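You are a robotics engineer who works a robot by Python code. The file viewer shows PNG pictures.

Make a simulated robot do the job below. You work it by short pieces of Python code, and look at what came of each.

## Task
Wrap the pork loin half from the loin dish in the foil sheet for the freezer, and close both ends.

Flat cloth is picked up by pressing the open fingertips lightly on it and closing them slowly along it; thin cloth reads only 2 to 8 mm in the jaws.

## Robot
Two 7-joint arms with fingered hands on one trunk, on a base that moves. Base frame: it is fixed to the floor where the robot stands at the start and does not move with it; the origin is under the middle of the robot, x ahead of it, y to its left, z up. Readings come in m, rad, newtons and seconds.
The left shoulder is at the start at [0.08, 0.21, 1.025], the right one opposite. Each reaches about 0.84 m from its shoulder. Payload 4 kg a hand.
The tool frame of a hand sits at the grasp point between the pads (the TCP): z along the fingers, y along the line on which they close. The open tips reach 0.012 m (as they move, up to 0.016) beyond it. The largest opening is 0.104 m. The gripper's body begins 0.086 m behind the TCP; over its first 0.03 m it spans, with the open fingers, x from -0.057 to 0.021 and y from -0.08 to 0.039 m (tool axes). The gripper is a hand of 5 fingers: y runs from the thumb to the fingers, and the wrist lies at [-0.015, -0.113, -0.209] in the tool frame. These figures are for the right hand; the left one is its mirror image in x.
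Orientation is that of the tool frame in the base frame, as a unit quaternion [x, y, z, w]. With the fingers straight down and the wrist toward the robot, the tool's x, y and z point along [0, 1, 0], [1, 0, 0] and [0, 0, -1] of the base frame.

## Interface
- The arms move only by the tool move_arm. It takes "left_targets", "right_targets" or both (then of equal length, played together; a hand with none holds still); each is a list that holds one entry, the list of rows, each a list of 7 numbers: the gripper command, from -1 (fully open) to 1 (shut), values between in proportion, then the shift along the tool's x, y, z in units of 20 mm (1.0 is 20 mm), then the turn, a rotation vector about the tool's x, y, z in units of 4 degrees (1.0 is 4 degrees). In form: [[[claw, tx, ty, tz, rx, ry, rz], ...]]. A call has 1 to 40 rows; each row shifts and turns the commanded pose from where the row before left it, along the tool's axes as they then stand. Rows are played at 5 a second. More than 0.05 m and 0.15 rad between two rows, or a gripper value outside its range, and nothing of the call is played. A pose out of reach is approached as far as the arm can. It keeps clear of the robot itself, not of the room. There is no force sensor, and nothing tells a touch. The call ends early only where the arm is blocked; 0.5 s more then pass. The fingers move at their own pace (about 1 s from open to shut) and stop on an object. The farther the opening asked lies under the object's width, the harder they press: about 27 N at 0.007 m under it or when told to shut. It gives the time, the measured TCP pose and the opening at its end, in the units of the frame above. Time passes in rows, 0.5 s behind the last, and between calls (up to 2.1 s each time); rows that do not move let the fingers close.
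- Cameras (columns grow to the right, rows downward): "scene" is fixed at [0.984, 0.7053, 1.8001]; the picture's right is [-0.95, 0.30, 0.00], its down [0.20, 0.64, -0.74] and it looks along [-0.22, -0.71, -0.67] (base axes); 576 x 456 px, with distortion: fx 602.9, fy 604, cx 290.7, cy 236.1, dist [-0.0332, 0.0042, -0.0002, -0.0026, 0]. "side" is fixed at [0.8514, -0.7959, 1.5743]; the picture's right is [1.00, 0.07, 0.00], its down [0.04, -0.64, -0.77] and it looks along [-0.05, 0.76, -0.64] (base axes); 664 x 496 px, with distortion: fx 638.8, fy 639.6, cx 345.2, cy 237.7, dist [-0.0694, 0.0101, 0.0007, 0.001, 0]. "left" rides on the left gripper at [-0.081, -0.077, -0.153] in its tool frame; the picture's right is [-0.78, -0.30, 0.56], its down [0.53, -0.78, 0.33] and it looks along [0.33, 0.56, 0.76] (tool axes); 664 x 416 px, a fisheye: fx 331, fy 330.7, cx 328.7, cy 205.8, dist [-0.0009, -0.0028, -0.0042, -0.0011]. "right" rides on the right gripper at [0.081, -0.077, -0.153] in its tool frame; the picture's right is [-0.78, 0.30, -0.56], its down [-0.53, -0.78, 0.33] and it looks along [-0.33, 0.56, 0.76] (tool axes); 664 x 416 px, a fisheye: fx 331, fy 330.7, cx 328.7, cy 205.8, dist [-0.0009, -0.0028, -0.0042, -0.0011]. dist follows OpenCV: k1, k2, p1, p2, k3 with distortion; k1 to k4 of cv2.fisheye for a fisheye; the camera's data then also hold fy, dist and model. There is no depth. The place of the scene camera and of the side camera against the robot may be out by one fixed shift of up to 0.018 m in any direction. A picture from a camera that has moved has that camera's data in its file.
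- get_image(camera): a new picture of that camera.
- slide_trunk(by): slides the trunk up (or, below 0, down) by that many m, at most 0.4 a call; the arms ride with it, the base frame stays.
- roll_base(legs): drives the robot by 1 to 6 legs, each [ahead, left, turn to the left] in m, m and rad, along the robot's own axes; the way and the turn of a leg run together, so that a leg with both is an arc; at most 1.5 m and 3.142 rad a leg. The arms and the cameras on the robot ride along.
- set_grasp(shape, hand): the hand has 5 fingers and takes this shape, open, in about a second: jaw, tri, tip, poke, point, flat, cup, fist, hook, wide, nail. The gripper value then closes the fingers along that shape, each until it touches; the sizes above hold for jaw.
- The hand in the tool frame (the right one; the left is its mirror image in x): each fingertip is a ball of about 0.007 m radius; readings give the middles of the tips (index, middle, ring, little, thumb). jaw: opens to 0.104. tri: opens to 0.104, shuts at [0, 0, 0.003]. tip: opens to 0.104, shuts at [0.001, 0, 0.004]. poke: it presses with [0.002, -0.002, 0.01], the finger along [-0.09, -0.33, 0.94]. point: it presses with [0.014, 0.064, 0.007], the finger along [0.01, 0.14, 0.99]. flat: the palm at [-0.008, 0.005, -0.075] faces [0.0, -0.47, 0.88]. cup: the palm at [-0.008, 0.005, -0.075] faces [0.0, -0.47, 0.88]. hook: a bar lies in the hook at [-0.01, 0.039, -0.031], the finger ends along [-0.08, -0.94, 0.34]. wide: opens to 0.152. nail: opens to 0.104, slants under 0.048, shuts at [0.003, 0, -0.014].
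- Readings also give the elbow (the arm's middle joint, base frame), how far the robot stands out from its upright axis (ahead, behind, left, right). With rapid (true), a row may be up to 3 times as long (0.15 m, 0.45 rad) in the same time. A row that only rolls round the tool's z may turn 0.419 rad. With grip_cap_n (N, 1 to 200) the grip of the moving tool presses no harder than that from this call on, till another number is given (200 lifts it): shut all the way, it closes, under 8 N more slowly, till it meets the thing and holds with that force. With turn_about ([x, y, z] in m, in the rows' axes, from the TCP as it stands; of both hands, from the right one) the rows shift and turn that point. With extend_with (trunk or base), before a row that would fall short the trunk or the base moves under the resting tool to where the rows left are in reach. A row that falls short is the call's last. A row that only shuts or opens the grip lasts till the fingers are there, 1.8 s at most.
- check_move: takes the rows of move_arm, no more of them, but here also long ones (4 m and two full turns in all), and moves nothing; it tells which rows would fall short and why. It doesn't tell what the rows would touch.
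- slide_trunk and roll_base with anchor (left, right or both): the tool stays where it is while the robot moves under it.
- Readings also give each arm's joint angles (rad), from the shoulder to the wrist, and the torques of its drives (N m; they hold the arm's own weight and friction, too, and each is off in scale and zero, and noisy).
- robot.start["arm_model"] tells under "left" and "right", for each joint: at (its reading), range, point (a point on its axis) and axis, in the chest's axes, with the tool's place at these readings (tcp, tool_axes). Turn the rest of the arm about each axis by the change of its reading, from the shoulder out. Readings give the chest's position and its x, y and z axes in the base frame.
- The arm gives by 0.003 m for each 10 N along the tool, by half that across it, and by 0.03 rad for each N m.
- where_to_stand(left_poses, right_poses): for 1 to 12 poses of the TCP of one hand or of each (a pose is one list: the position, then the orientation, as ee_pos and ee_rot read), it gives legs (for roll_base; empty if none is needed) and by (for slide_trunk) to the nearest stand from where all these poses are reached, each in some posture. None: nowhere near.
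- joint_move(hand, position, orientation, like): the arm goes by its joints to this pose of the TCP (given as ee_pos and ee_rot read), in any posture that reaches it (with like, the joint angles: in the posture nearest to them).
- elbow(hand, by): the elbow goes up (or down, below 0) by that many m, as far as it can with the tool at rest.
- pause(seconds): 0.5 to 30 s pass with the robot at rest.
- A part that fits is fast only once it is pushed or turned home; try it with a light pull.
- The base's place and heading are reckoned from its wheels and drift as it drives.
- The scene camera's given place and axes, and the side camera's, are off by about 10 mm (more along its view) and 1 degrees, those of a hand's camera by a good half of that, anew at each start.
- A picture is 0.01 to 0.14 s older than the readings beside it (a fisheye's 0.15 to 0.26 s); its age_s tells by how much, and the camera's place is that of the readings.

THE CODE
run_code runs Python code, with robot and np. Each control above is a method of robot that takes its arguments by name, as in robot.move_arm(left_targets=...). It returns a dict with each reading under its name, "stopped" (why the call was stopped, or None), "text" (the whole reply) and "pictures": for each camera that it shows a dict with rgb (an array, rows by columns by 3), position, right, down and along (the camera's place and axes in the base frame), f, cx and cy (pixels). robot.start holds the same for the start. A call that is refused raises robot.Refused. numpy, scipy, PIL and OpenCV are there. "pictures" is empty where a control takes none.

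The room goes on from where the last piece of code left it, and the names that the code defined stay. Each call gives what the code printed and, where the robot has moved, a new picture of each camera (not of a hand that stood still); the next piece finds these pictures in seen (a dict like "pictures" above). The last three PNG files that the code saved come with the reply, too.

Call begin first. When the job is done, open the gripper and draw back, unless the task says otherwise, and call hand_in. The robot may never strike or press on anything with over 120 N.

Request:
begin()

```text
The code runs in /workdir/runs/start0.
t: 0.0
left_ee_pos: [0.4651, 0.1149, 1.0864]
left_ee_rot: [0.707, 0.707, 0.0, -0.001]
left_gripper_width: 0.1038
left_shape: jaw
left_fingertips: [[-0.0057, 0.0579, 0.0024], [0.0114, 0.0591, 0.004], [0.0279, 0.0588, -0.0009], [0.0431, 0.0572, -0.0187], [-0.0002, -0.059, 0.0018]]
left_joint angles: [-0.895, 1.745, 0.616, 1.595, -1.323, -2.012, -0.574]
left_joint torques: [-0.45, 9.83, -3.11, -1.13, 0.49, 0.7, -0.03]
left_elbow: [0.2587, -0.0305, 1.0609]
right_ee_pos: [0.4678, -0.3648, 1.0954]
right_ee_rot: [0.707, 0.707, 0.001, -0.001]
right_gripper_width: 0.1036
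right_shape: jaw
right_fingertips: [[0.0059, 0.0579, 0.0036], [-0.0111, 0.059, 0.0047], [-0.0285, 0.0598, 0.0002], [-0.0425, 0.0569, -0.019], [0.0001, -0.0591, 0.0029]]
right_joint angles: [1.012, 1.702, -0.529, 1.438, 1.267, -2.014, 0.279]
right_joint torques: [0.47, 11.3, 3.58, -0.38, -0.2, 0.93, -0.07]
right_elbow: [0.2306, -0.4697, 1.0491]
trunk travel left (down, up): [-0.4, 0.44]
robot x, y, heading: [0.0004, -0.0008, 0.001]
stands out: [0.544, 0.27, 0.299, 0.54]
chest position: [0.0029, -0.0015, 1.0245]
chest axes: [[1.0, 0.0, -0.0025], [0.0, 1.0, 0.0015], [0.0025, -0.0015, 1.0]]
at 0 s; pictures: scene, right, left, side
```

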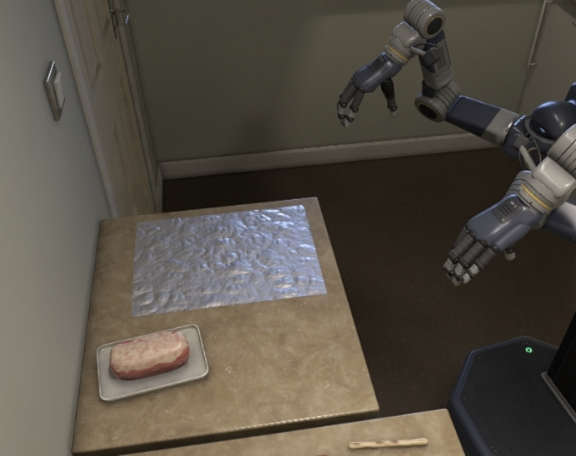

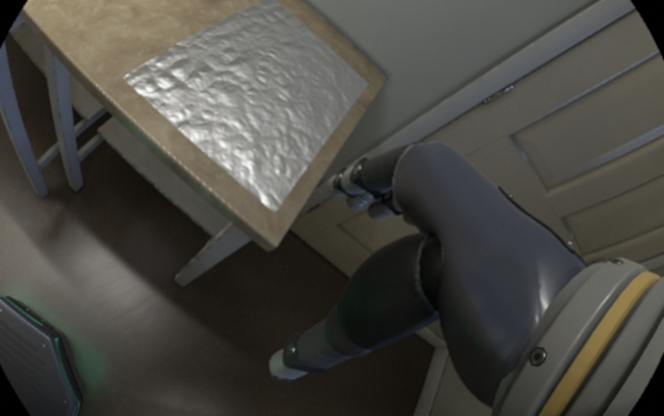

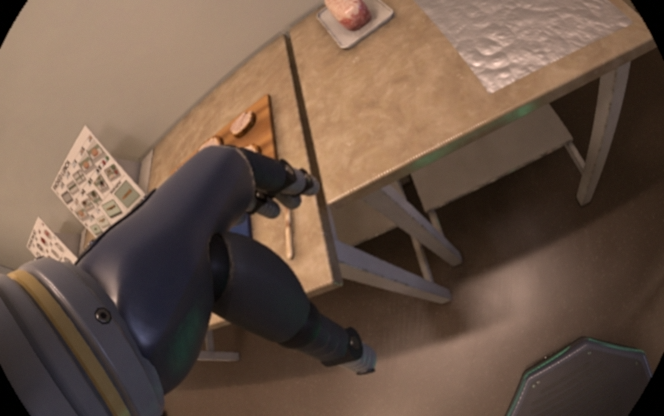

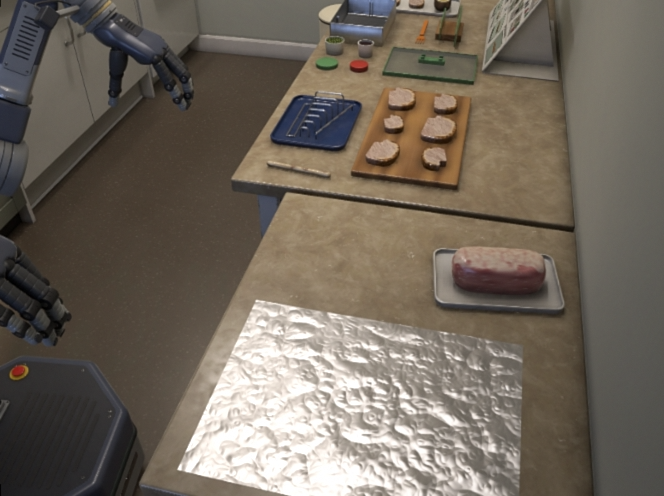

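```python
import numpy as np, cv2, json
from PIL import Image
print(robot.start.keys())
for k,v in robot.start['pictures'].items():
    print(k,{a:(b if a!='rgb' else b.shape) for a,b in v.items()})
print(robot.start['arm_model'])
print([m for m in dir(robot) if not m.startswith('_')])
P=robot.start['pictures']
for k in ['scene','side']:
    Image.fromarray(P[k]['rgb']).resize((P[k]['rgb'].shape[1]*2,P[k]['rgb'].shape[0]*2),Image.LANCZOS).save(k+'.png')
```

```text
dict_keys(['stopped', 'text', 't', 'left_ee_pos', 'left_ee_rot', 'left_gripper_width', 'left_shape', 'left_fingertips', 'left_joint angles', 'left_joint torques', 'left_elbow', 'right_ee_pos', 'right_ee_rot', 'right_gripper_width', 'right_shape', 'right_fingertips', 'right_joint angles', 'right_joint torques', 'right_elbow', 'trunk travel left (down, up)', 'robot x, y, heading', 'stands out', 'chest position', 'chest axes', 'pictures', 'arm_model'])
scene {'position': array([0.984 , 0.7053, 1.8001]), 'right': array([-0.9544,  0.2984,  0.    ]), 'down': array([ 0.1997,  0.6387, -0.7431]), 'along': array([-0.2218, -0.7092, -0.6692]), 'f': 602.9, 'cx': 290.7, 'cy': 236.1, 'fy': 604.0, 'dist': array([-0.0332,  0.0042, -0.0002, -0.0026,  0.    ]), 'model': 'radial', 'age_s': 0.037, 'rgb': (456, 576, 3)}
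right {'position': array([ 0.3909, -0.2827,  1.2489]), 'right': array([ 0.2958, -0.7768,  0.556 ]), 'down': array([-0.7767, -0.5344, -0.3334]), 'along': array([ 0.5561, -0.3332, -0.7614]), 'f': 331.0, 'cx': 328.7, 'cy': 205.8, 'fy': 330.7, 'dist': array([-0.0009, -0.0028, -0.0042, -0.0011]), 'model': 'fisheye', 'age_s': 0.16, 'rgb': (416, 664, 3)}
left {'position': array([0.3891, 0.0346, 1.2396]), 'right': array([-0.2965, -0.7756, -0.5572]), 'down': array([-0.7776,  0.5348, -0.3307]), 'along': array([ 0.5545,  0.3352, -0.7617]), 'f': 331.0, 'cx': 328.7, 'cy': 205.8, 'fy': 330.7, 'dist': array([-0.0009, -0.0028, -0.0042, -0.0011]), 'model': 'fisheye', 'age_s': 0.203, 'rgb': (416, 664, 3)}
side {'position': array([ 0.8514, -0.7959,  1.5743]), 'right': array([0.9979, 0.065 , 0.    ]), 'down': array([ 0.0419, -0.6427, -0.765 ]), 'along': array([-0.0497,  0.7633, -0.6441]), 'f': 638.8, 'cx': 345.2, 'cy': 237.7, 'fy': 639.6, 'dist': array([-0.0694,  0.0101,  0.0007,  0.001 ,  0.    ]), 'model': 'radial', 'age_s': 0.034, 'rgb': (496, 664, 3)}
{'left': {'at': [-0.89518, 1.74568, 0.61697, 1.59575, -1.32226, -2.01306, -0.57439], 'range': [[-1.8675, 1.8675], [-1.15192, 2.16421], [-2.56563, 2.56563], [0.03491, 2.56563], [-2.86234, 2.86234], [-2.00713, 2.00713], [-3.00197, 3.00197]], 'point': [[0.0773, 0.2117, 0.07], [0.0775, 0.2116, 0.0], [0.1329, 0.1424, 0.0159], [0.2549, -0.0283, 0.0369], [0.2755, 0.0341, 0.1096], [0.346, 0.1346, 0.2726], [0.3883, 0.1345, 0.2168]], 'axis': [[-0.0025, 0.0015, 1.0], [-0.7803, -0.6254, -0.001], [-0.6154, 0.7681, -0.1766], [-0.7008, -0.4307, 0.5687], [-0.3453, -0.4928, -0.7987], [0.4327, -0.8388, 0.3305], [-0.6049, 0.0017, 0.7963]], 'slides': [False, False, False, False, False, False, False], 'tcp': [0.4603, 0.1192, 0.0638], 'tool_axes': [[0.0, 1.0, -0.0021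], [1.0, 0.0, 0.0039], [0.0039, -0.0021, -1.0]]}, 'right': {'at': [1.01281, 1.70222, -0.52936, 1.43815, 1.26676, -2.01324, 0.27978], 'range': [[-1.8675, 1.8675], [-1.15192, 2.16421], [-2.56563, 2.56563], [0.03491, 2.56563], [-2.86234, 2.86234], [-2.00713, 2.00713], [-3.00197, 3.00197]], 'point': [[0.0773, -0.2083, 0.0706], [0.0775, -0.2084, 0.0006], [0.1247, -0.2841, 0.0126], [0.2275, -0.468, 0.0236], [0.2596, -0.4263, 0.1064], [0.3478, -0.3752, 0.2831], [0.3902, -0.3753, 0.2273]], 'axis': [[0.0025, -0.0015, -1.0], [-0.8483, -0.5295, -0.0013], [0.5246, -0.8408, 0.1337], [-0.7685, -0.4001, 0.4993], [0.4325, 0.2503, 0.8662], [0.2199, -0.961, 0.1679], [0.605, -0.0006, -0.7962]], 'slides': [False, False, False, False, False, False, False], 'tcp': [0.4621, -0.3604, 0.0743], 'tool_axes': [[0.0, 1.0, -0.0008], [1.0, 0.0, 0.004], [0.004, -0.0008, -1.0]]}}
['Refused', 'start']
at 0 s; pictures: scene.png, side.png
```

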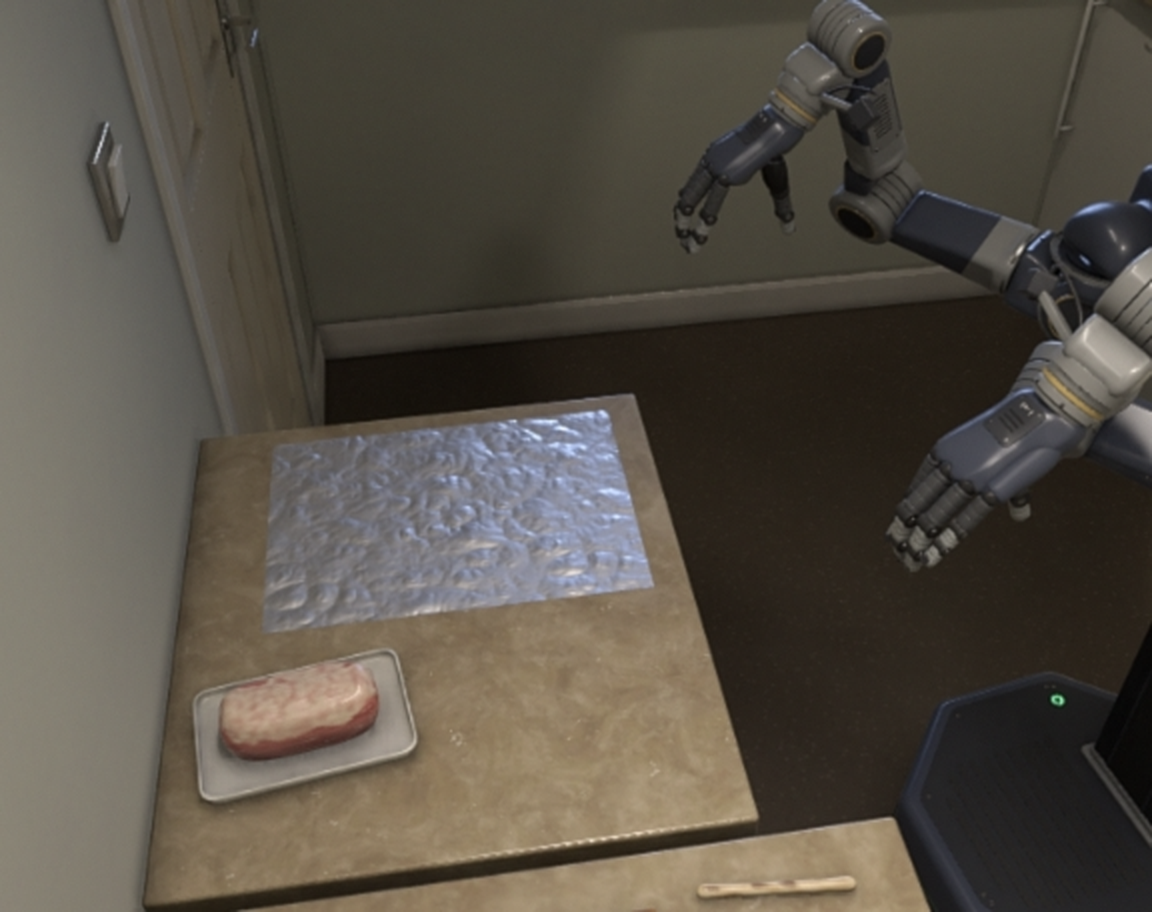

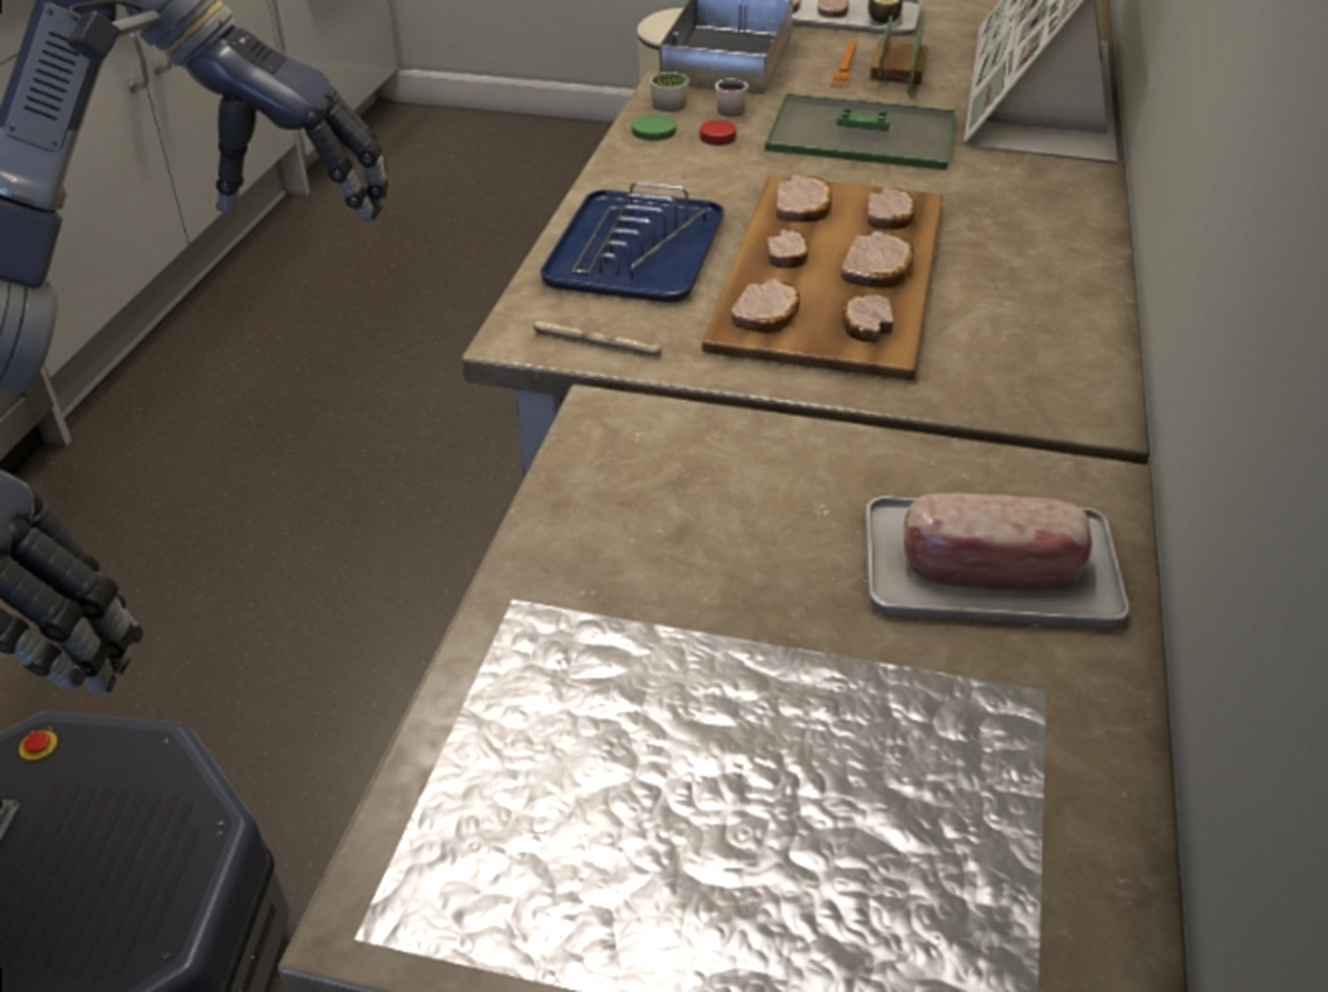

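```python
from scipy.spatial.transform import Rotation as Rot
def Kmat(c): return np.array([[c['f'],0,c['cx']],[0,c['fy'],c['cy']],[0,0,1.]])
def Rcam(c): return np.array([c['right'],c['down'],c['along']]).T
def ray(c,uv):
    p=np.array(uv,float).reshape(1,1,2)
    if c['model']=='fisheye': n=cv2.fisheye.undistortPoints(p,Kmat(c),np.array(c['dist'],float))
    else: n=cv2.undistortPoints(p,Kmat(c),np.array(c['dist'],float))
    d=Rcam(c)@np.array([n[0,0,0],n[0,0,1],1.]); return np.array(c['position']),d/np.linalg.norm(d)
def proj(c,X):
    X=np.atleast_2d(np.array(X,float)); Y=(X-c['position'])@Rcam(c)
    if c['model']=='fisheye':
        r=np.hypot(Y[:,0],Y[:,1]); th=np.arctan2(r,Y[:,2]); k=c['dist']
        td=th*(1+k[0]*th**2+k[1]*th**4+k[2]*th**6+k[3]*th**8)
        return np.stack([c['cx']+c['f']*td*Y[:,0]/np.maximum(r,1e-9),c['cy']+c['fy']*td*Y[:,1]/np.maximum(r,1e-9)],1)
    u,_=cv2.projectPoints(Y,np.zeros(3),np.zeros(3),Kmat(c),np.array(c['dist'],float)); return u[:,0]
def tri(obs):
    A=np.zeros((3,3));b=np.zeros(3);rs=[ray(c,uv) for c,uv in obs]
    for o,d in rs:
        M=np.eye(3)-np.outer(d,d);A+=M;b+=M@o
    X=np.linalg.solve(A,b)
    return X,[round(float(np.linalg.norm(np.cross(X-o,d))),4) for o,d in rs]
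def onz(c,uv,z):
    o,d=ray(c,uv); return o+d*(z-o[2])/d[2]
np.set_printoptions(precision=4,suppress=True,linewidth=150)
def h(u,v): return (u/2-.25,v/2-.25)
S=P['scene'];D=P['side']
pts={'foil near-left':[(S,h(653,586)),(D,h(512,600)),(P['right'],(124,78)),(P['left'],(489,92))],
'foil far-left':[(S,h(264,632)),(D,h(1046,690))],
'foil near-right':[(S,h(607,409)),(D,h(357,938)),(P['right'],(274,211))],
'foil far-right':[(S,h(274,445)),(P['right'],(368,83))],
'table near-left':[(S,h(758,818)),(D,h(572,386))],
'table near-right':[(S,h(634,394)),(D,h(280,970))],
'table far-left':[(S,h(144,905)),(D,h(1148,464))],
'dish near-right':[(S,h(396,651)),(D,h(872,606))],
'dish far-left':[(S,h(202,800)),(D,h(1104,510))],
}
for k,o in pts.items(): print(k,*tri(o), tri(o[:2])[0])
```

```text
foil near-left [ 0.6615 -0.0924  0.8587] [0.0084, 0.0109, 0.0058, 0.0098] [ 0.6589 -0.1013  0.855 ]
foil far-left [ 1.0628 -0.1669  0.8518] [0.0093, 0.0093] [ 1.0628 -0.1669  0.8518]
foil near-right [ 0.6143 -0.3894  0.8561] [0.0086, 0.009, 0.01] [ 0.6124 -0.3972  0.8554]
foil far-right [ 1.0079 -0.4364  0.8657] [0.003, 0.003] [ 1.0079 -0.4364  0.8657]
table near-left [0.6652 0.1888 0.8527] [0.0079, 0.0079] [0.6652 0.1888 0.8527]
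table near-right [ 0.569  -0.4199  0.8513] [0.0063, 0.0063] [ 0.569  -0.4199  0.8513]
table far-left [1.1945 0.1054 0.8487] [0.009, 0.009] [1.1945 0.1054 0.8487]
dish near-right [ 0.9381 -0.0945  0.8587] [0.0087, 0.0087] [ 0.9381 -0.0945  0.8587]
dish far-left [1.1374 0.0248 0.8623] [0.0092, 0.0092] [1.1374 0.0248 0.8623]
at 0 s; pictures: none, as the robot has not moved
```

```python
import time
def topview(c,z,x0,x1,y0,y1,res=0.001,grid=True):
    xs=np.arange(x1,x0,-res); ys=np.arange(y1,y0,-res)
    X,Y=np.meshgrid(xs,ys,indexing='ij')
    uv=proj(c,np.stack([X.ravel(),Y.ravel(),np.full(X.size,z)],1)).reshape(X.shape+(2,)).astype(np.float32)
    im=cv2.remap(c['rgb'],uv[...,0],uv[...,1],cv2.INTER_CUBIC)
    if grid:
        for x in np.arange(np.ceil(x0*10)/10,x1,0.1):
            r=int((x1-x)/res); cv2.line(im,(0,r),(im.shape[1],r),(0,255,0),1); cv2.putText(im,'%.1f'%x,(2,r-2),0,0.45,(255,255,0),1)
        for y in np.arange(np.ceil(y0*10)/10,y1,0.1):
            r=int((y1-y)/res); cv2.line(im,(r,0),(r,im.shape[0]),(0,255,0),1); cv2.putText(im,'%.1f'%y,(r+2,12),0,0.45,(255,255,0),1)
    return im
a=topview(S,0.855,0.5,1.25,-0.55,0.25);b=topview(D,0.855,0.5,1.25,-0.55,0.25)
Image.fromarray(np.hstack([a,b])).save('top.png')
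def crop(c,u0,v0,u1,v1,s=5):
    im=c['rgb'][v0:v1,u0:u1]; return cv2.resize(im,None,fx=s,fy=s,interpolation=cv2.INTER_CUBIC)
Image.fromarray(crop(S,85,310,225,415,6)).save('a.png')
Image.fromarray(crop(D,425,230,575,325,6)).save('b.png')
```

```text
at 0 s; pictures: top.png, a.png, b.png
```

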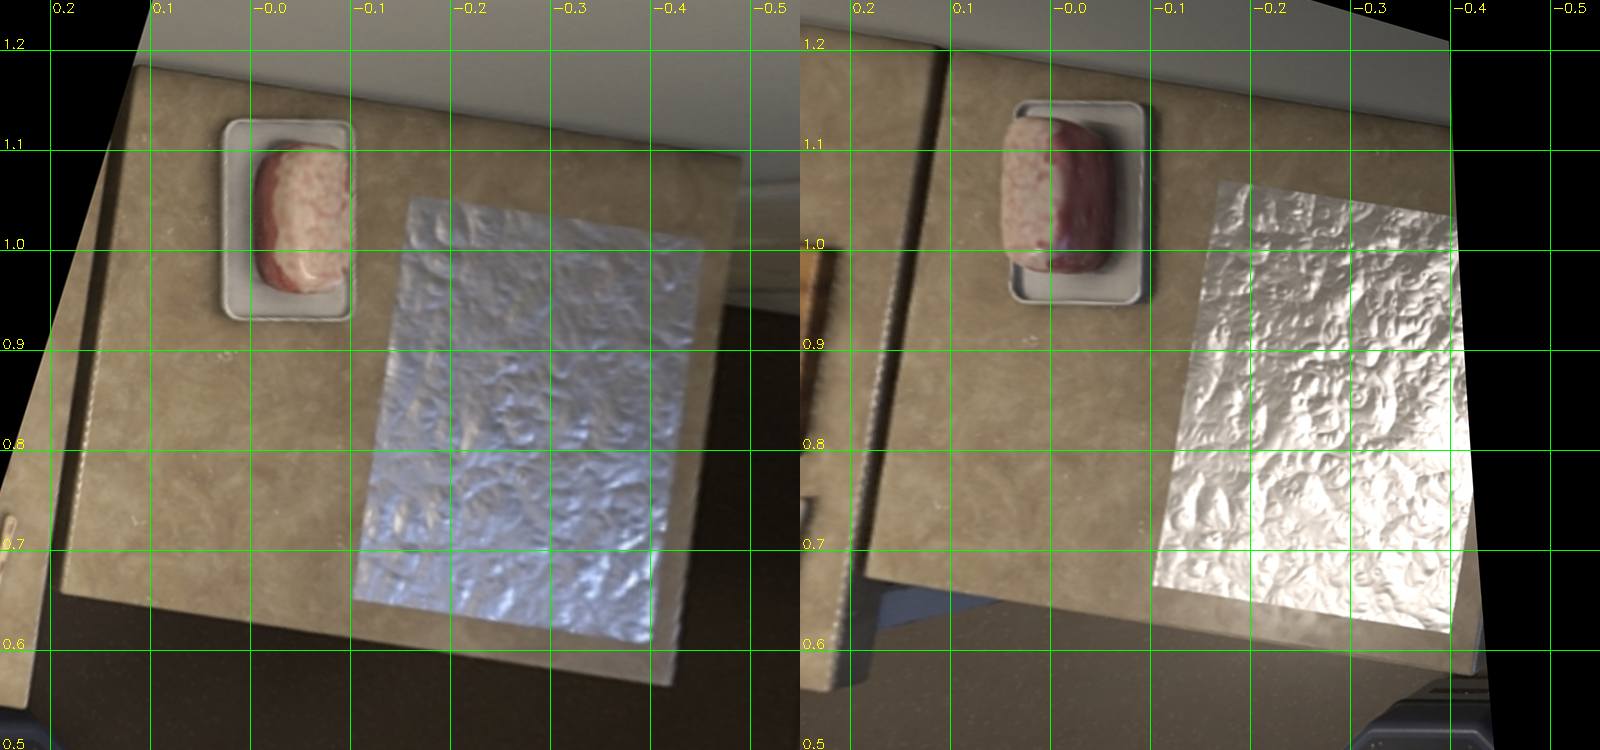

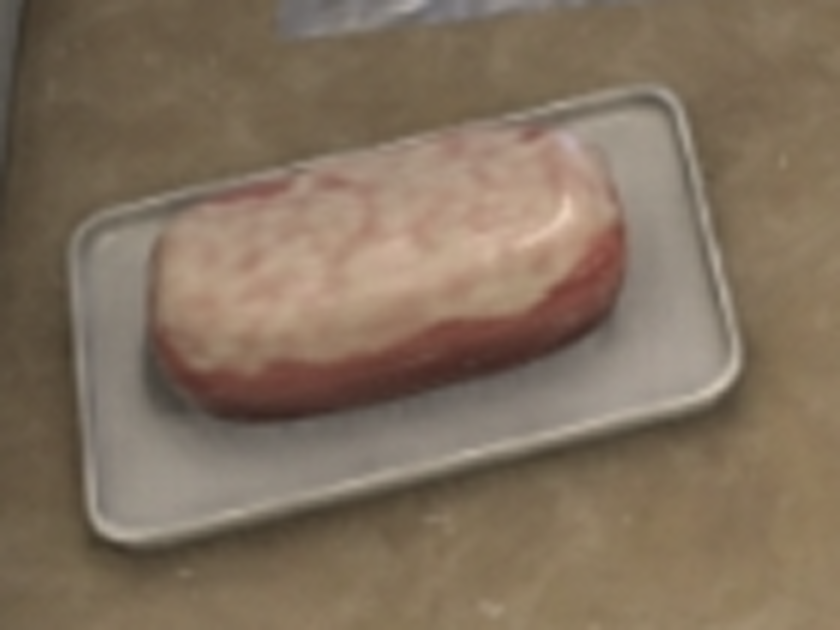

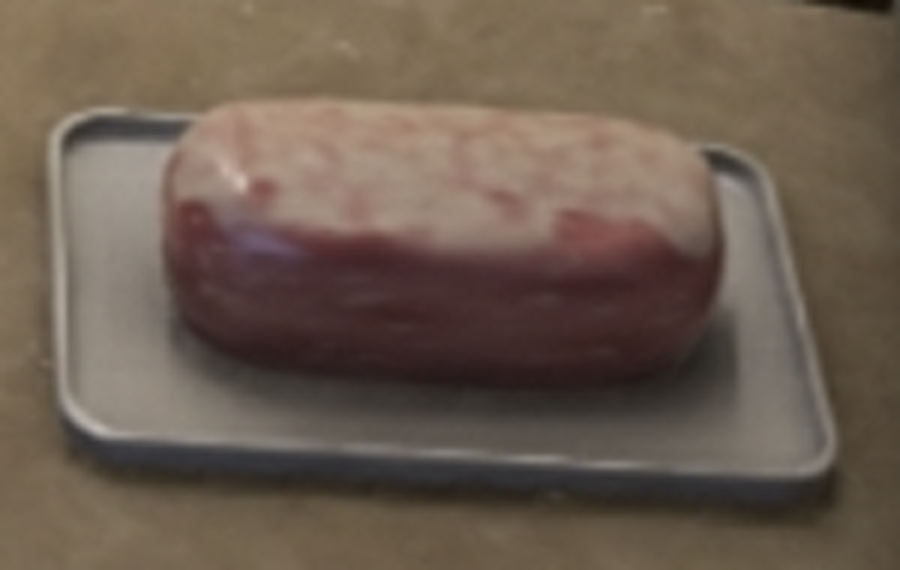

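```python
print('base front',tri([(S,h(905,800)),(D,h(190,725))]),tri([(S,h(945,705)),(D,h(255,838))]))
print('wall',onz(S,h(330,360),0),onz(S,h(950,298),0))
print('legs', onz(P['right'],(178,283),0),onz(P['right'],(75,190),0),onz(P['right'],(42,194),0), onz(P['left'],(586,203),0),onz(P['left'],(458,262),0),onz(P['left'],(447,298),0))
t0=time.time()
r=robot.slide_trunk(by=0.28)
print(r['text'],time.time()-t0)
```

```text
base front (array([0.3054, 0.0165, 0.5005]), [0.0404, 0.0404]) (array([ 0.3022, -0.0764,  0.4973]), [0.0657, 0.0657])
wall [ 0.8608 -1.789   0.    ] [-0.7611 -1.5734  0.    ]
legs [ 0.6231 -0.3735  0.    ] [0.7001 0.1573 0.    ] [0.6071 0.2636 0.    ] [ 0.6447 -0.3793  0.    ] [0.7306 0.1631 0.    ] [0.6284 0.2623 0.    ]
t: 4.1
left_ee_pos: [0.466, 0.1145, 1.3667]
left_ee_rot: [0.707, 0.707, 0.0, -0.001]
left_gripper_width: 0.1038
left_shape: jaw
left_fingertips: [[-0.0057, 0.0579, 0.0024], [0.0114, 0.0591, 0.004], [0.0279, 0.0588, -0.0009], [0.0431, 0.0572, -0.0187], [-0.0002, -0.059, 0.0018]]
left_joint angles: [-0.894, 1.752, 0.614, 1.587, -1.325, -2.016, -0.572]
left_joint torques: [0.05, 10.34, -3.15, -1.31, 0.41, 0.62, -0.01]
left_elbow: [0.2559, -0.0282, 1.3404]
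right_ee_pos: [0.468, -0.3638, 1.3752]
right_ee_rot: [0.707, 0.707, 0.001, -0.002]
right_gripper_width: 0.1036
right_shape: jaw
right_fingertips: [[0.0059, 0.0579, 0.0036], [-0.0111, 0.059, 0.0047], [-0.0285, 0.0598, 0.0002], [-0.0425, 0.0569, -0.019], [0.0001, -0.0591, 0.0029]]
right_joint angles: [1.012, 1.71, -0.529, 1.431, 1.271, -2.014, 0.281]
right_joint torques: [-0.04, 11.68, 3.64, -0.62, -0.13, 0.81, -0.07]
right_elbow: [0.2292, -0.4681, 1.3258]
trunk travel left (down, up): [-0.68, 0.16]
robot x, y, heading: [0.0004, -0.0008, 0.001]
stands out: [0.544, 0.27, 0.299, 0.54]
chest position: [0.0044, -0.0022, 1.3018]
chest axes: [[1.0, 0.0, -0.0025], [0.0, 1.0, 0.0017], [0.0025, -0.0017, 1.0]] 4.365292310714722
at 4 s; pictures: scene, right, left, side
```

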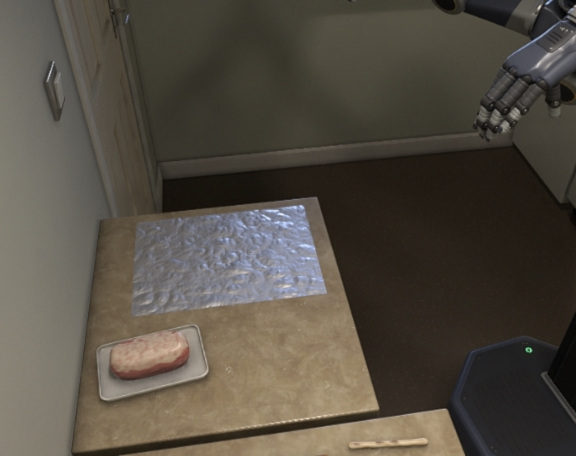

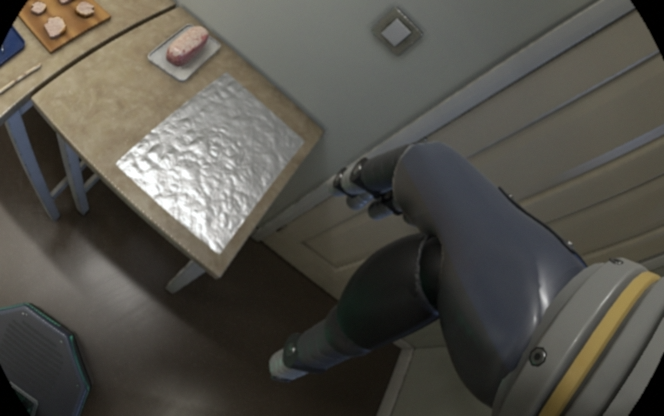

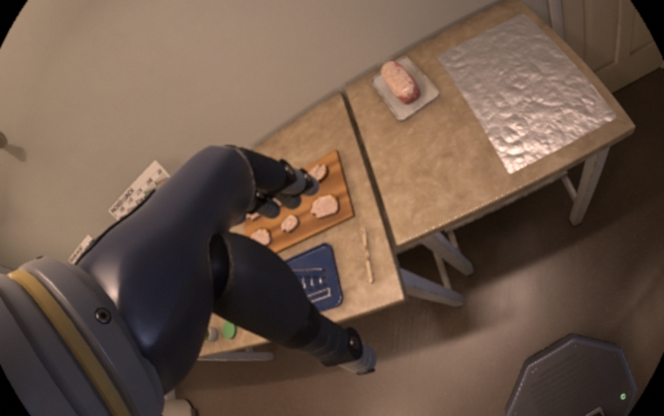

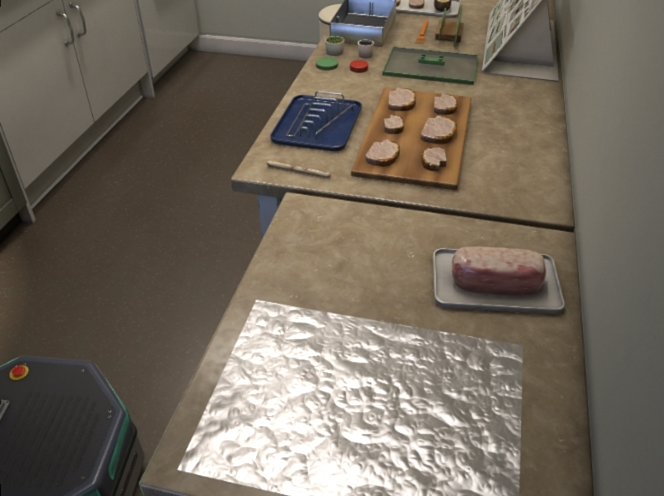

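```python
log=[('start',P),('up',dict(seen))]
r=robot.roll_base(legs=[[0.22,-0.18,-0.149]])
print(r['text'])
```

```text
t: 6.5
left_ee_pos: [0.6898, -0.1572, 1.3653]
left_ee_rot: [0.761, 0.649, -0.001, -0.003]
left_gripper_width: 0.1038
left_shape: jaw
left_fingertips: [[-0.0057, 0.0579, 0.0024], [0.0114, 0.0591, 0.004], [0.0279, 0.0588, -0.0009], [0.0431, 0.0572, -0.0187], [-0.0002, -0.059, 0.0018]]
left_joint angles: [-0.894, 1.754, 0.614, 1.585, -1.325, -2.016, -0.572]
left_joint torques: [-0.31, 10.66, -3.32, -0.81, 0.36, 0.61, -0.05]
left_elbow: [0.4609, -0.2651, 1.341]
right_ee_pos: [0.6171, -0.6317, 1.3751]
right_ee_rot: [0.76, 0.65, 0.001, -0.003]
right_gripper_width: 0.1036
right_shape: jaw
right_fingertips: [[0.0059, 0.0579, 0.0036], [-0.0111, 0.059, 0.0047], [-0.0285, 0.0598, 0.0002], [-0.0425, 0.0569, -0.019], [0.0001, -0.0591, 0.0029]]
right_joint angles: [1.012, 1.71, -0.529, 1.428, 1.271, -2.014, 0.279]
right_joint torques: [0.65, 11.79, 4.07, -0.05, -0.1, 0.84, -0.05]
right_elbow: [0.3646, -0.6936, 1.3265]
trunk travel left (down, up): [-0.677, 0.163]
robot x, y, heading: [0.2094, -0.1989, -0.16]
stands out: [0.546, 0.27, 0.297, 0.541]
chest position: [0.2142, -0.1996, 1.3011]
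chest axes: [[0.9878, -0.1555, -0.0036], [0.1556, 0.9878, 0.0026], [0.0032, -0.0032, 1.0]]
at 7 s; pictures: scene, right, left, side
```

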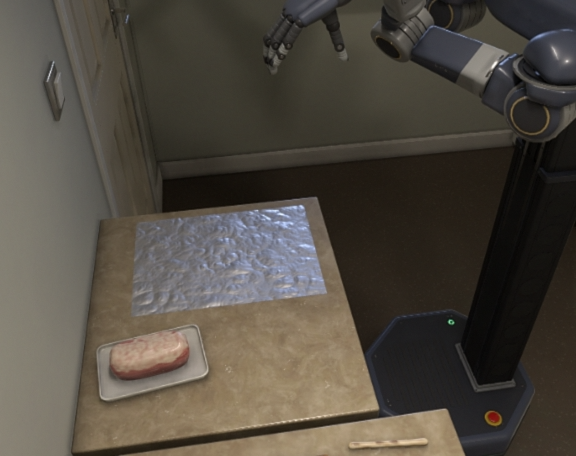

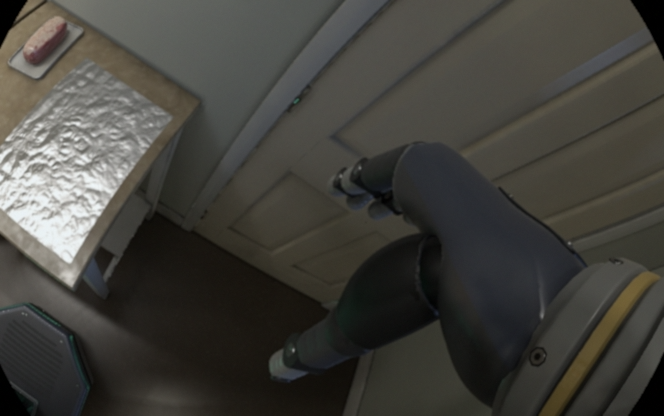

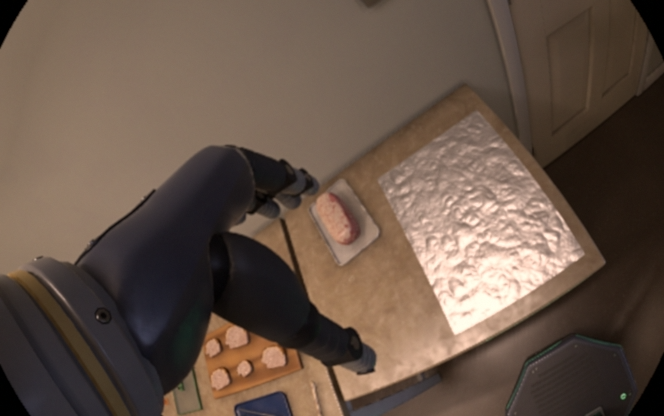

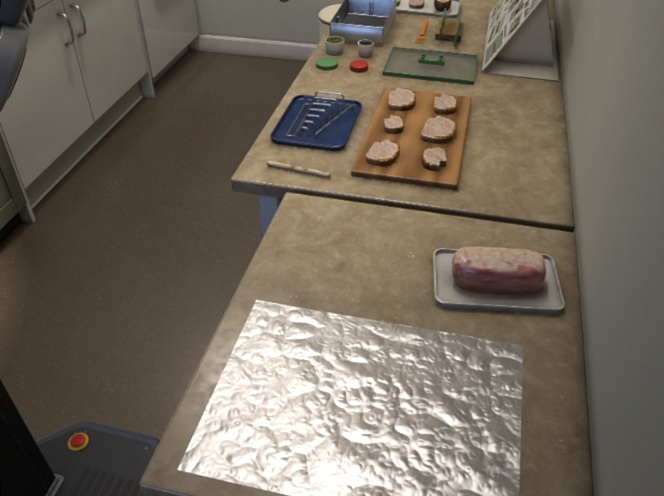

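```python
from scipy.spatial.transform import Slerp
TH=np.radians(-8.6); C0=np.array([0.838,-0.275,0.0])
RT=Rot.from_euler('z',TH).as_matrix()
def B(p): return C0+RT@np.array(p,float)      # table frame -> base
def T(p): return RT.T@(np.array(p,float)-C0)
R0=np.array([[0,1,0],[1,0,0],[0,0,-1.]]).T
def ori(yaw=0,pitch=0,roll=0):
    # table frame. yaw: heading of tool y; pitch>0: fingers (tool z) swing toward tool y (ahead); roll about heading axis (>0: tool z swings to the left)
    return Rot.from_euler('z',yaw,degrees=True).as_matrix()@Rot.from_euler('x',roll,degrees=True).as_matrix()@Rot.from_euler('y',-pitch,degrees=True).as_matrix()@R0
last=r
cmd={}
def meas(hd,r=None):
    r=r or last
    return T(r[hd+'_ee_pos']),RT.T@Rot.from_quat(r[hd+'_ee_rot']).as_matrix()
def sync(hd,g=None):
    p,R=meas(hd); cmd[hd]=[p,R,cmd[hd][2] if g is None else g]
sync('left',-1);sync('right',-1)
def tips(hd,r=None):
    r=r or last
    p,R=meas(hd,r); return p+np.array(r[hd+'_fingertips'])@R.T
def mkrows(hd,poses,start=None):
    p,R,g=start or cmd[hd]; rows=[]
    for (p2,R2,g2) in poses:
        t=R.T@(np.array(p2)-p)/0.02; w=Rot.from_matrix(R.T@R2).as_rotvec()/np.radians(4)
        rows.append([float(np.clip(g2,-1,1))]+[float(x) for x in t]+[float(x) for x in w]); p,R,g=np.array(p2,float),R2,g2
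    return rows
def fill(w,prev):
    w=list(w)+[None]*(3-len(w))
    return [prev[0] if w[0] is None else np.array(w[0],float), prev[1] if w[1] is None else w[1], prev[2] if w[2] is None else w[2]]
def interp(L,Rr,step,rstep,gstep):
    W={'left':L,'right':Rr}; W={k:v for k,v in W.items() if v is not None}
    n=max(len(v) for v in W.values()); out={k:[] for k in W}; prev={k:cmd[k] for k in W}
    for i in range(n):
        nx={k:(fill(W[k][i],prev[k]) if i<len(W[k]) else prev[k]) for k in W}
        m=1
        for k in W:
            m=max(m,int(np.ceil(np.linalg.norm(nx[k][0]-prev[k][0])/step-1e-6)),int(np.ceil(Rot.from_matrix(prev[k][1].T@nx[k][1]).magnitude()/rstep-1e-6)),int(np.ceil(abs(nx[k][2]-prev[k][2])/gstep-1e-6)))
        for k in W:
            rv=Rot.from_matrix(prev[k][1].T@nx[k][1]).as_rotvec()
            for j in range(1,m+1):
                s=j/m
                out[k].append([prev[k][0]*(1-s)+nx[k][0]*s,prev[k][1]@Rot.from_rotvec(rv*s).as_matrix(),prev[k][2]*(1-s)+nx[k][2]*s])
        prev=nx
    return out
def report(hs=('left','right')):
    for k in hs:
        p,R=meas(k); e=Rot.from_matrix(R@cmd[k][1].T).as_rotvec()
        print(k,'pos',p,'err mm',np.round((p-cmd[k][0])*1000,1),'rot err',np.round(np.degrees(e),1),'w',last[k+'_gripper_width'],'q',last[k+'_joint angles'])
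def move(L=None,R=None,step=0.025,rstep=0.1,gstep=2.1,quiet=False,**kw):
    global last
    out=interp(L,R,step,rstep,gstep); n=len(next(iter(out.values())))
    for i in range(0,n,40):
        a={k+'_targets':[mkrows(k,v[i:i+40])] for k,v in out.items()}
        last=robot.move_arm(**a,**kw)
        for k,v in out.items(): cmd[k]=v[i:i+40][-1]
        if last['stopped']:
            print('STOPPED',last['stopped']); report(out.keys())
            for k in out: sync(k)
            return False
    if not quiet: report(out.keys())
    return True
def check(L=None,R=None):
    out=interp(L,R,0.3,0.6,9)
    a={k+'_targets':[mkrows(k,v)] for k,v in out.items()}
    print(robot.check_move(**a)['text'])
report()
check(L=[([-0.10,0.22,1.15],ori(-40))],R=[([-0.10,-0.2,1.15],ori(30))])
```

```text
left pos [-0.1641  0.0943  1.3653] err mm [0. 0. 0.] rot err [0. 0. 0.] w 0.1038 q [-0.894, 1.754, 0.614, 1.585, -1.325, -2.016, -0.572]
right pos [-0.1651 -0.3857  1.3751] err mm [0. 0. 0.] rot err [0. 0. 0.] w 0.1036 q [1.012, 1.71, -0.529, 1.428, 1.271, -2.014, 0.279]
every row is in reach
left fingertips at the last pose, as now bent (base frame): [[0.804, -0.086, 1.149], [0.817, -0.075, 1.148], [0.831, -0.065, 1.152], [0.84, -0.053, 1.171], [0.731, 0.006, 1.15]]
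right fingertips at the last pose, as now bent (base frame): [[0.759, -0.427, 1.148], [0.766, -0.443, 1.147], [0.772, -0.458, 1.151], [0.776, -0.473, 1.17], [0.652, -0.475, 1.149]]
at 7 s; pictures: scene, side
```

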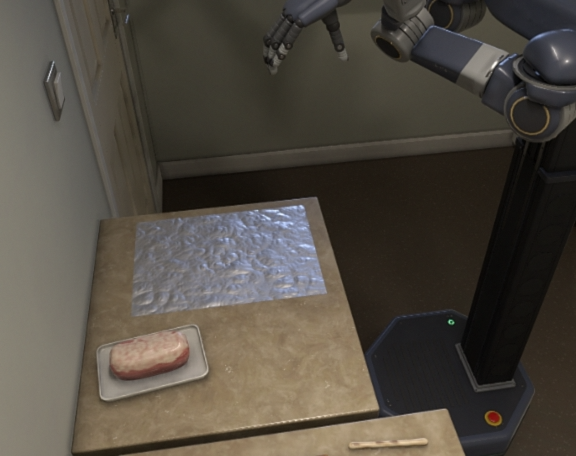

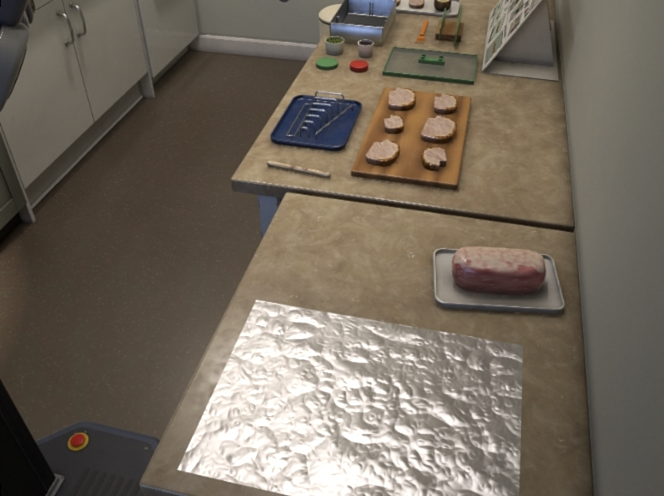

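```python
log.append(('stand',dict(seen)))
move(L=[([-0.02,0.24,1.12],ori(-30))],R=[([-0.08,-0.18,1.10],ori(10))])
print(last['text'])
```

```text
left pos [-0.0219  0.2425  1.1224] err mm [-1.9  2.5  2.4] rot err [ 0.2 -0.   0.1] w 0.1038 q [-0.377, 1.539, 1.417, 1.312, -0.86, -1.604, -1.389]
right pos [-0.0823 -0.1757  1.0989] err mm [-2.3  4.3 -1.1] rot err [-0.   0.  -0.1] w 0.1038 q [0.771, 1.286, -1.288, 1.731, 0.913, -1.377, 0.675]
t: 10.7
left_ee_pos: [0.8526, -0.032, 1.1224]
left_ee_rot: [0.901, 0.435, 0.001, -0.001]
left_gripper_width: 0.1038
left_shape: jaw
left_fingertips: [[-0.0057, 0.0579, 0.0024], [0.0114, 0.0591, 0.004], [0.0279, 0.0588, -0.0009], [0.0431, 0.0572, -0.0187], [-0.0002, -0.059, 0.0018]]
left_joint angles: [-0.377, 1.539, 1.417, 1.312, -0.86, -1.604, -1.389]
left_joint torques: [-0.56, 12.82, -4.26, 0.46, 0.92, 0.04, -0.04]
left_elbow: [0.5731, -0.1709, 1.2894]
right_ee_pos: [0.7304, -0.4364, 1.0989]
right_ee_rot: [0.699, 0.715, 0.0, 0.0]
right_gripper_width: 0.1038
right_shape: jaw
right_fingertips: [[0.0059, 0.0579, 0.0036], [-0.0111, 0.059, 0.0047], [-0.0285, 0.0598, 0.0002], [-0.0425, 0.0569, -0.019], [0.0001, -0.0591, 0.0029]]
right_joint angles: [0.771, 1.286, -1.288, 1.731, 0.913, -1.377, 0.675]
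right_joint torques: [0.73, 10.62, 5.57, 1.66, -0.54, 0.71, -0.05]
right_elbow: [0.4136, -0.6573, 1.2147]
left joints allow a turn about the tool's z of: [1.396, -2.793]
right joints allow a turn about the tool's z of: [2.793, -2.443]
trunk travel left (down, up): [-0.677, 0.163]
robot x, y, heading: [0.2094, -0.1989, -0.16]
stands out: [0.69, 0.27, 0.388, 0.499]
chest position: [0.2138, -0.197, 1.3019]
chest axes: [[0.9878, -0.1554, -0.0032], [0.1554, 0.9879, 0.0005], [0.0031, -0.001, 1.0]]
at 11 s; pictures: scene, right, left, side
```

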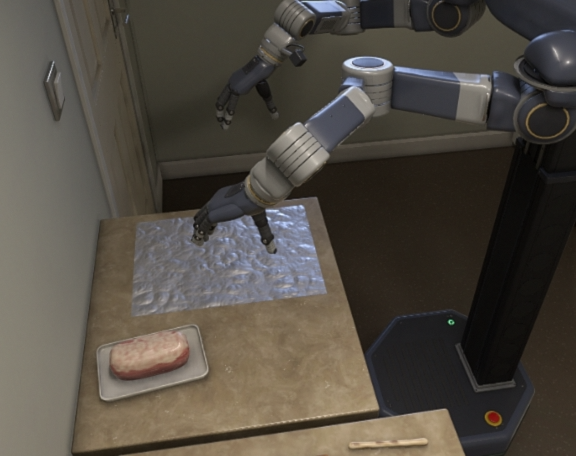

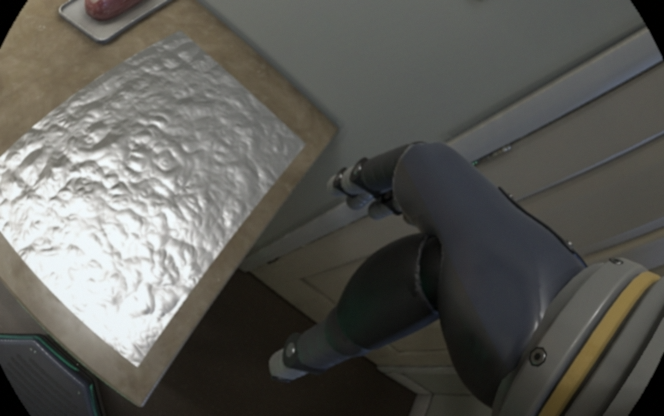

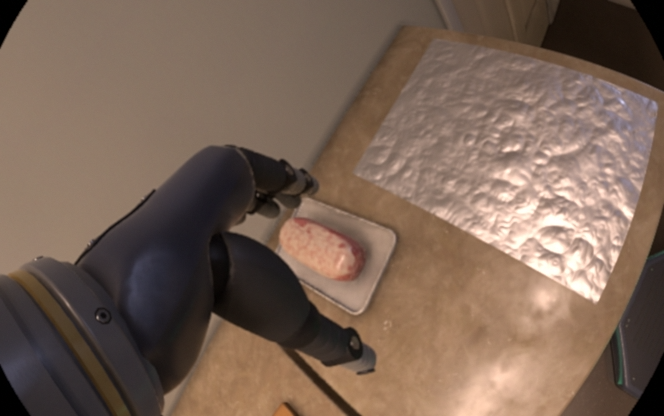

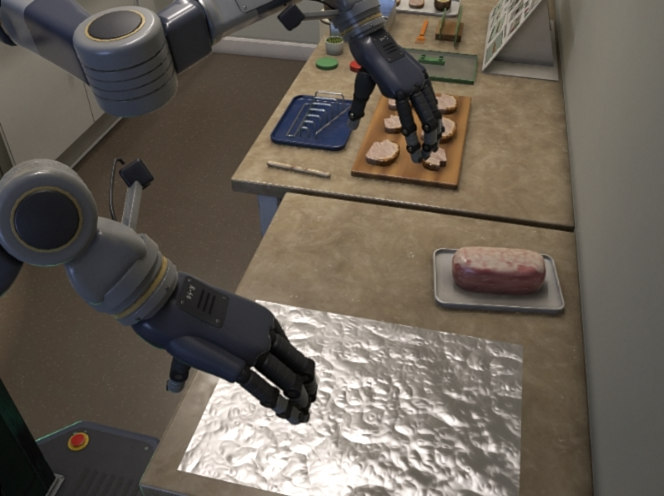

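```python
log.append(('v1',dict(seen),last))
AM=robot.start['arm_model']
def fk(hd,q,full=False):
    m=AM[hd]; R=np.eye(3); t=np.zeros(3); pts=[]
    for i in range(7):
        a=np.array(m['axis'][i]);a=a/np.linalg.norm(a);p=np.array(m['point'][i])
        pts.append(R@p+t)
        Ri=Rot.from_rotvec(a*(q[i]-m['at'][i])).as_matrix(); ti=p-Ri@p
        t=R@ti+t; R=R@Ri
    P_=R@np.array(m['tcp'])+t; R_=R@np.array(m['tool_axes']).T
    return (P_,R_,np.array(pts)) if full else (P_,R_)
def chest(): return np.array(last['chest position']),np.array(last['chest axes']).T
def fkT(hd,q):
    p,R,pts=fk(hd,q,True); c,A=chest(); return T(c+A@p),RT.T@A@R,np.array([T(c+A@x) for x in pts])
for hd in ['left','right']:
    print(fkT(hd,last[hd+'_joint angles'])[0],meas(hd)[0])
from scipy.optimize import least_squares
def ik(hd,p,R,q0,w=0.02):
    rg=np.array(AM[hd]['range'])
    def f(q):
        a,b,_=fkT(hd,q); return np.r_[(a-p)*10,Rot.from_matrix(b@R.T).as_rotvec(),w*(q-q0)]
    s=least_squares(f,np.clip(q0,rg[:,0]+1e-3,rg[:,1]-1e-3),bounds=(rg[:,0],rg[:,1])); return s.x,np.linalg.norm(s.fun[:6])
q,e=ik('left',np.array([-0.05,0.24,1.14]),ori(-30),np.array(last['right_joint angles']))
print(q,e,fkT('left',q)[2])
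```

```text
[-0.0247  0.244   1.1228] [-0.0219  0.2425  1.1224]
[-0.0849 -0.1754  1.1007] [-0.0823 -0.1757  1.0989]
[ 0.8938  1.313  -1.0678  1.4259  1.2903 -1.368  -0.1234] 0.0006870945817819205 [[-0.5501  0.195   1.3718]
 [-0.5501  0.1949  1.3018]
 [-0.4952  0.2625  1.2787]
 [-0.3823  0.429   1.2156]
 [-0.3118  0.3798  1.2627]
 [-0.1409  0.3096  1.3493]
 [-0.1044  0.2886  1.2933]]
at 11 s; pictures: none, as the robot has not moved
```

```python
def jmove(hd,p,R,like=None):
    global last
    kw={} if like is None else {'like':[float(x) for x in like]}
    last=robot.joint_move(hand=hd,position=[float(x) for x in B(p)],orientation=[float(x) for x in Rot.from_matrix(RT@R).as_quat()],**kw)
    cmd[hd]=[np.array(p,float),R,cmd[hd][2]]
    print(last['stopped']); report([hd])
jmove('left',[-0.05,0.24,1.14],ori(-30),q)
print(last['text'])
```

```text
None
left pos [-0.0506  0.2401  1.1401] err mm [-0.6  0.1  0.1] rot err [ 0.  -0.3  0.1] w 0.1038 q [0.913, 1.333, -1.093, 1.436, 1.314, -1.347, -0.115]
t: 17.0
left_ee_pos: [0.8239, -0.03, 1.1401]
left_ee_rot: [0.901, 0.435, 0.002, 0.001]
left_gripper_width: 0.1038
left_shape: jaw
left_fingertips: [[-0.0057, 0.0579, 0.0024], [0.0114, 0.0591, 0.004], [0.0279, 0.0588, -0.0009], [0.0431, 0.0572, -0.0187], [-0.0002, -0.059, 0.0018]]
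left_joint angles: [0.913, 1.333, -1.093, 1.436, 1.314, -1.347, -0.115]
left_joint torques: [-0.58, 11.66, 4.93, 1.57, 0.11, 0.79, 0.03]
left_elbow: [0.5227, 0.208, 1.2224]
right_ee_pos: [0.7311, -0.4353, 1.0975]
right_ee_rot: [0.699, 0.715, -0.001, 0.001]
right_gripper_width: 0.1038
right_shape: jaw
right_fingertips: [[0.0059, 0.0579, 0.0036], [-0.0111, 0.059, 0.0047], [-0.0285, 0.0598, 0.0002], [-0.0425, 0.0569, -0.019], [0.0001, -0.0591, 0.0029]]
right_joint angles: [0.771, 1.293, -1.292, 1.73, 0.92, -1.374, 0.679]
right_joint torques: [0.64, 10.2, 5.61, 1.46, -0.5, 0.74, -0.07]
right_elbow: [0.4133, -0.6578, 1.2154]
trunk travel left (down, up): [-0.677, 0.163]
robot x, y, heading: [0.2094, -0.1989, -0.16]
stands out: [0.663, 0.27, 0.523, 0.499]
chest position: [0.2133, -0.196, 1.3016]
chest axes: [[0.9878, -0.1554, -0.003], [0.1554, 0.9878, -0.0003], [0.003, -0.0002, 1.0]]
at 17 s; pictures: scene, left, side
```

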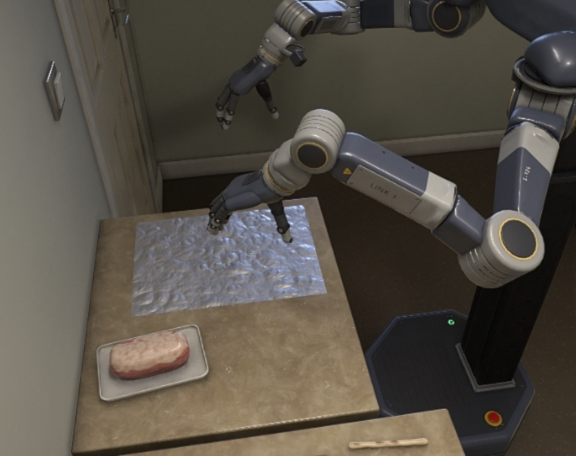

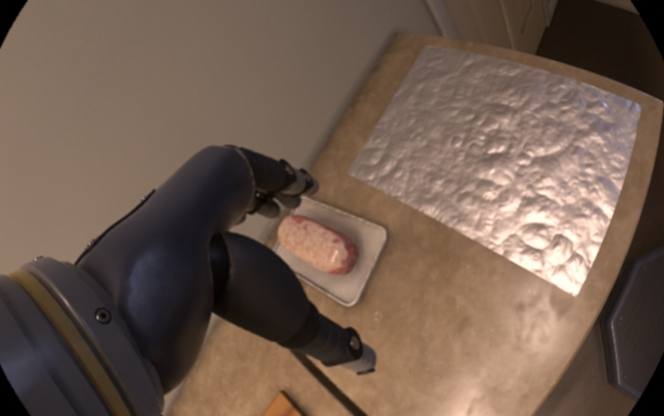

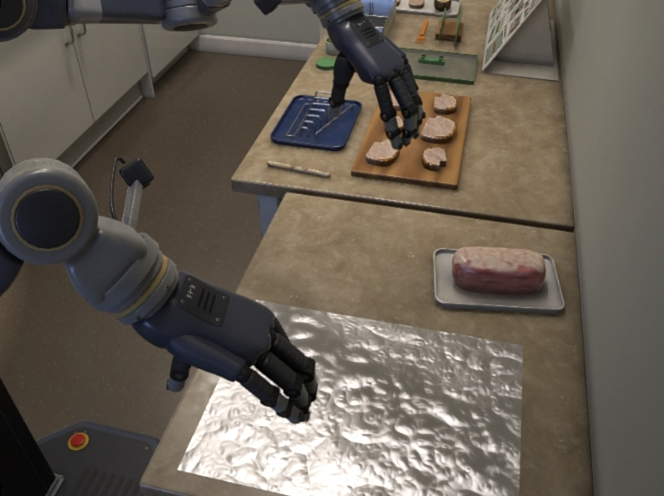

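```python
sync('right')
views=[]
def snap(cams=('scene','side','left','right')):
    global last
    out={}
    for c in cams:
        rr=robot.get_image(camera=c); out.update(rr['pictures'])
    return out
views.append((log[-1][1],log[-1][2]))
views.append((snap(),last))
move(L=[([0.08,0.25,1.03],ori(-80))],R=[([-0.10,-0.10,1.02],ori(0,15))]); last=robot.pause(seconds=0.5)
views.append((snap(),last))
move(L=[([-0.10,0.13,1.02],ori(0,15))],R=[([0.0,-0.22,1.05],ori(70))]); last=robot.pause(seconds=0.5)
views.append((snap(),last))
Image.fromarray(np.vstack([np.hstack([views[i][0]['left']['rgb'],views[i][0]['right']['rgb']]) for i in (2,3)])).save('a.png')
```

```text
left pos [0.0527 0.2471 1.0542] err mm [-27.3  -2.9  24.2] rot err [-0.   0.2 11. ] w 0.1038 q [0.309, 1.496, -0.988, 0.054, 1.632, -1.47, -1.51]
right pos [-0.098  -0.1115  1.0303] err mm [  2.  -11.5  10.3] rot err [-0.4  1.7  1. ] w 0.1038 q [0.672, 1.044, -1.552, 1.873, 0.271, -1.351, 1.148]
left pos [-0.1026  0.0945  1.0438] err mm [ -2.6 -35.5  23.8] rot err [-0.3 -0.3 10.8] w 0.1038 q [0.595, 0.829, -1.361, 1.906, 0.021, -1.587, 1.11]
right pos [ 0.0045 -0.2278  1.058 ] err mm [ 4.5 -7.8  8. ] rot err [0.  1.5 1.3] w 0.1038 q [0.534, 1.419, -1.299, 0.688, 1.852, -1.372, -1.162]
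at 25 s; pictures: scene, right, left, side, a.png
```

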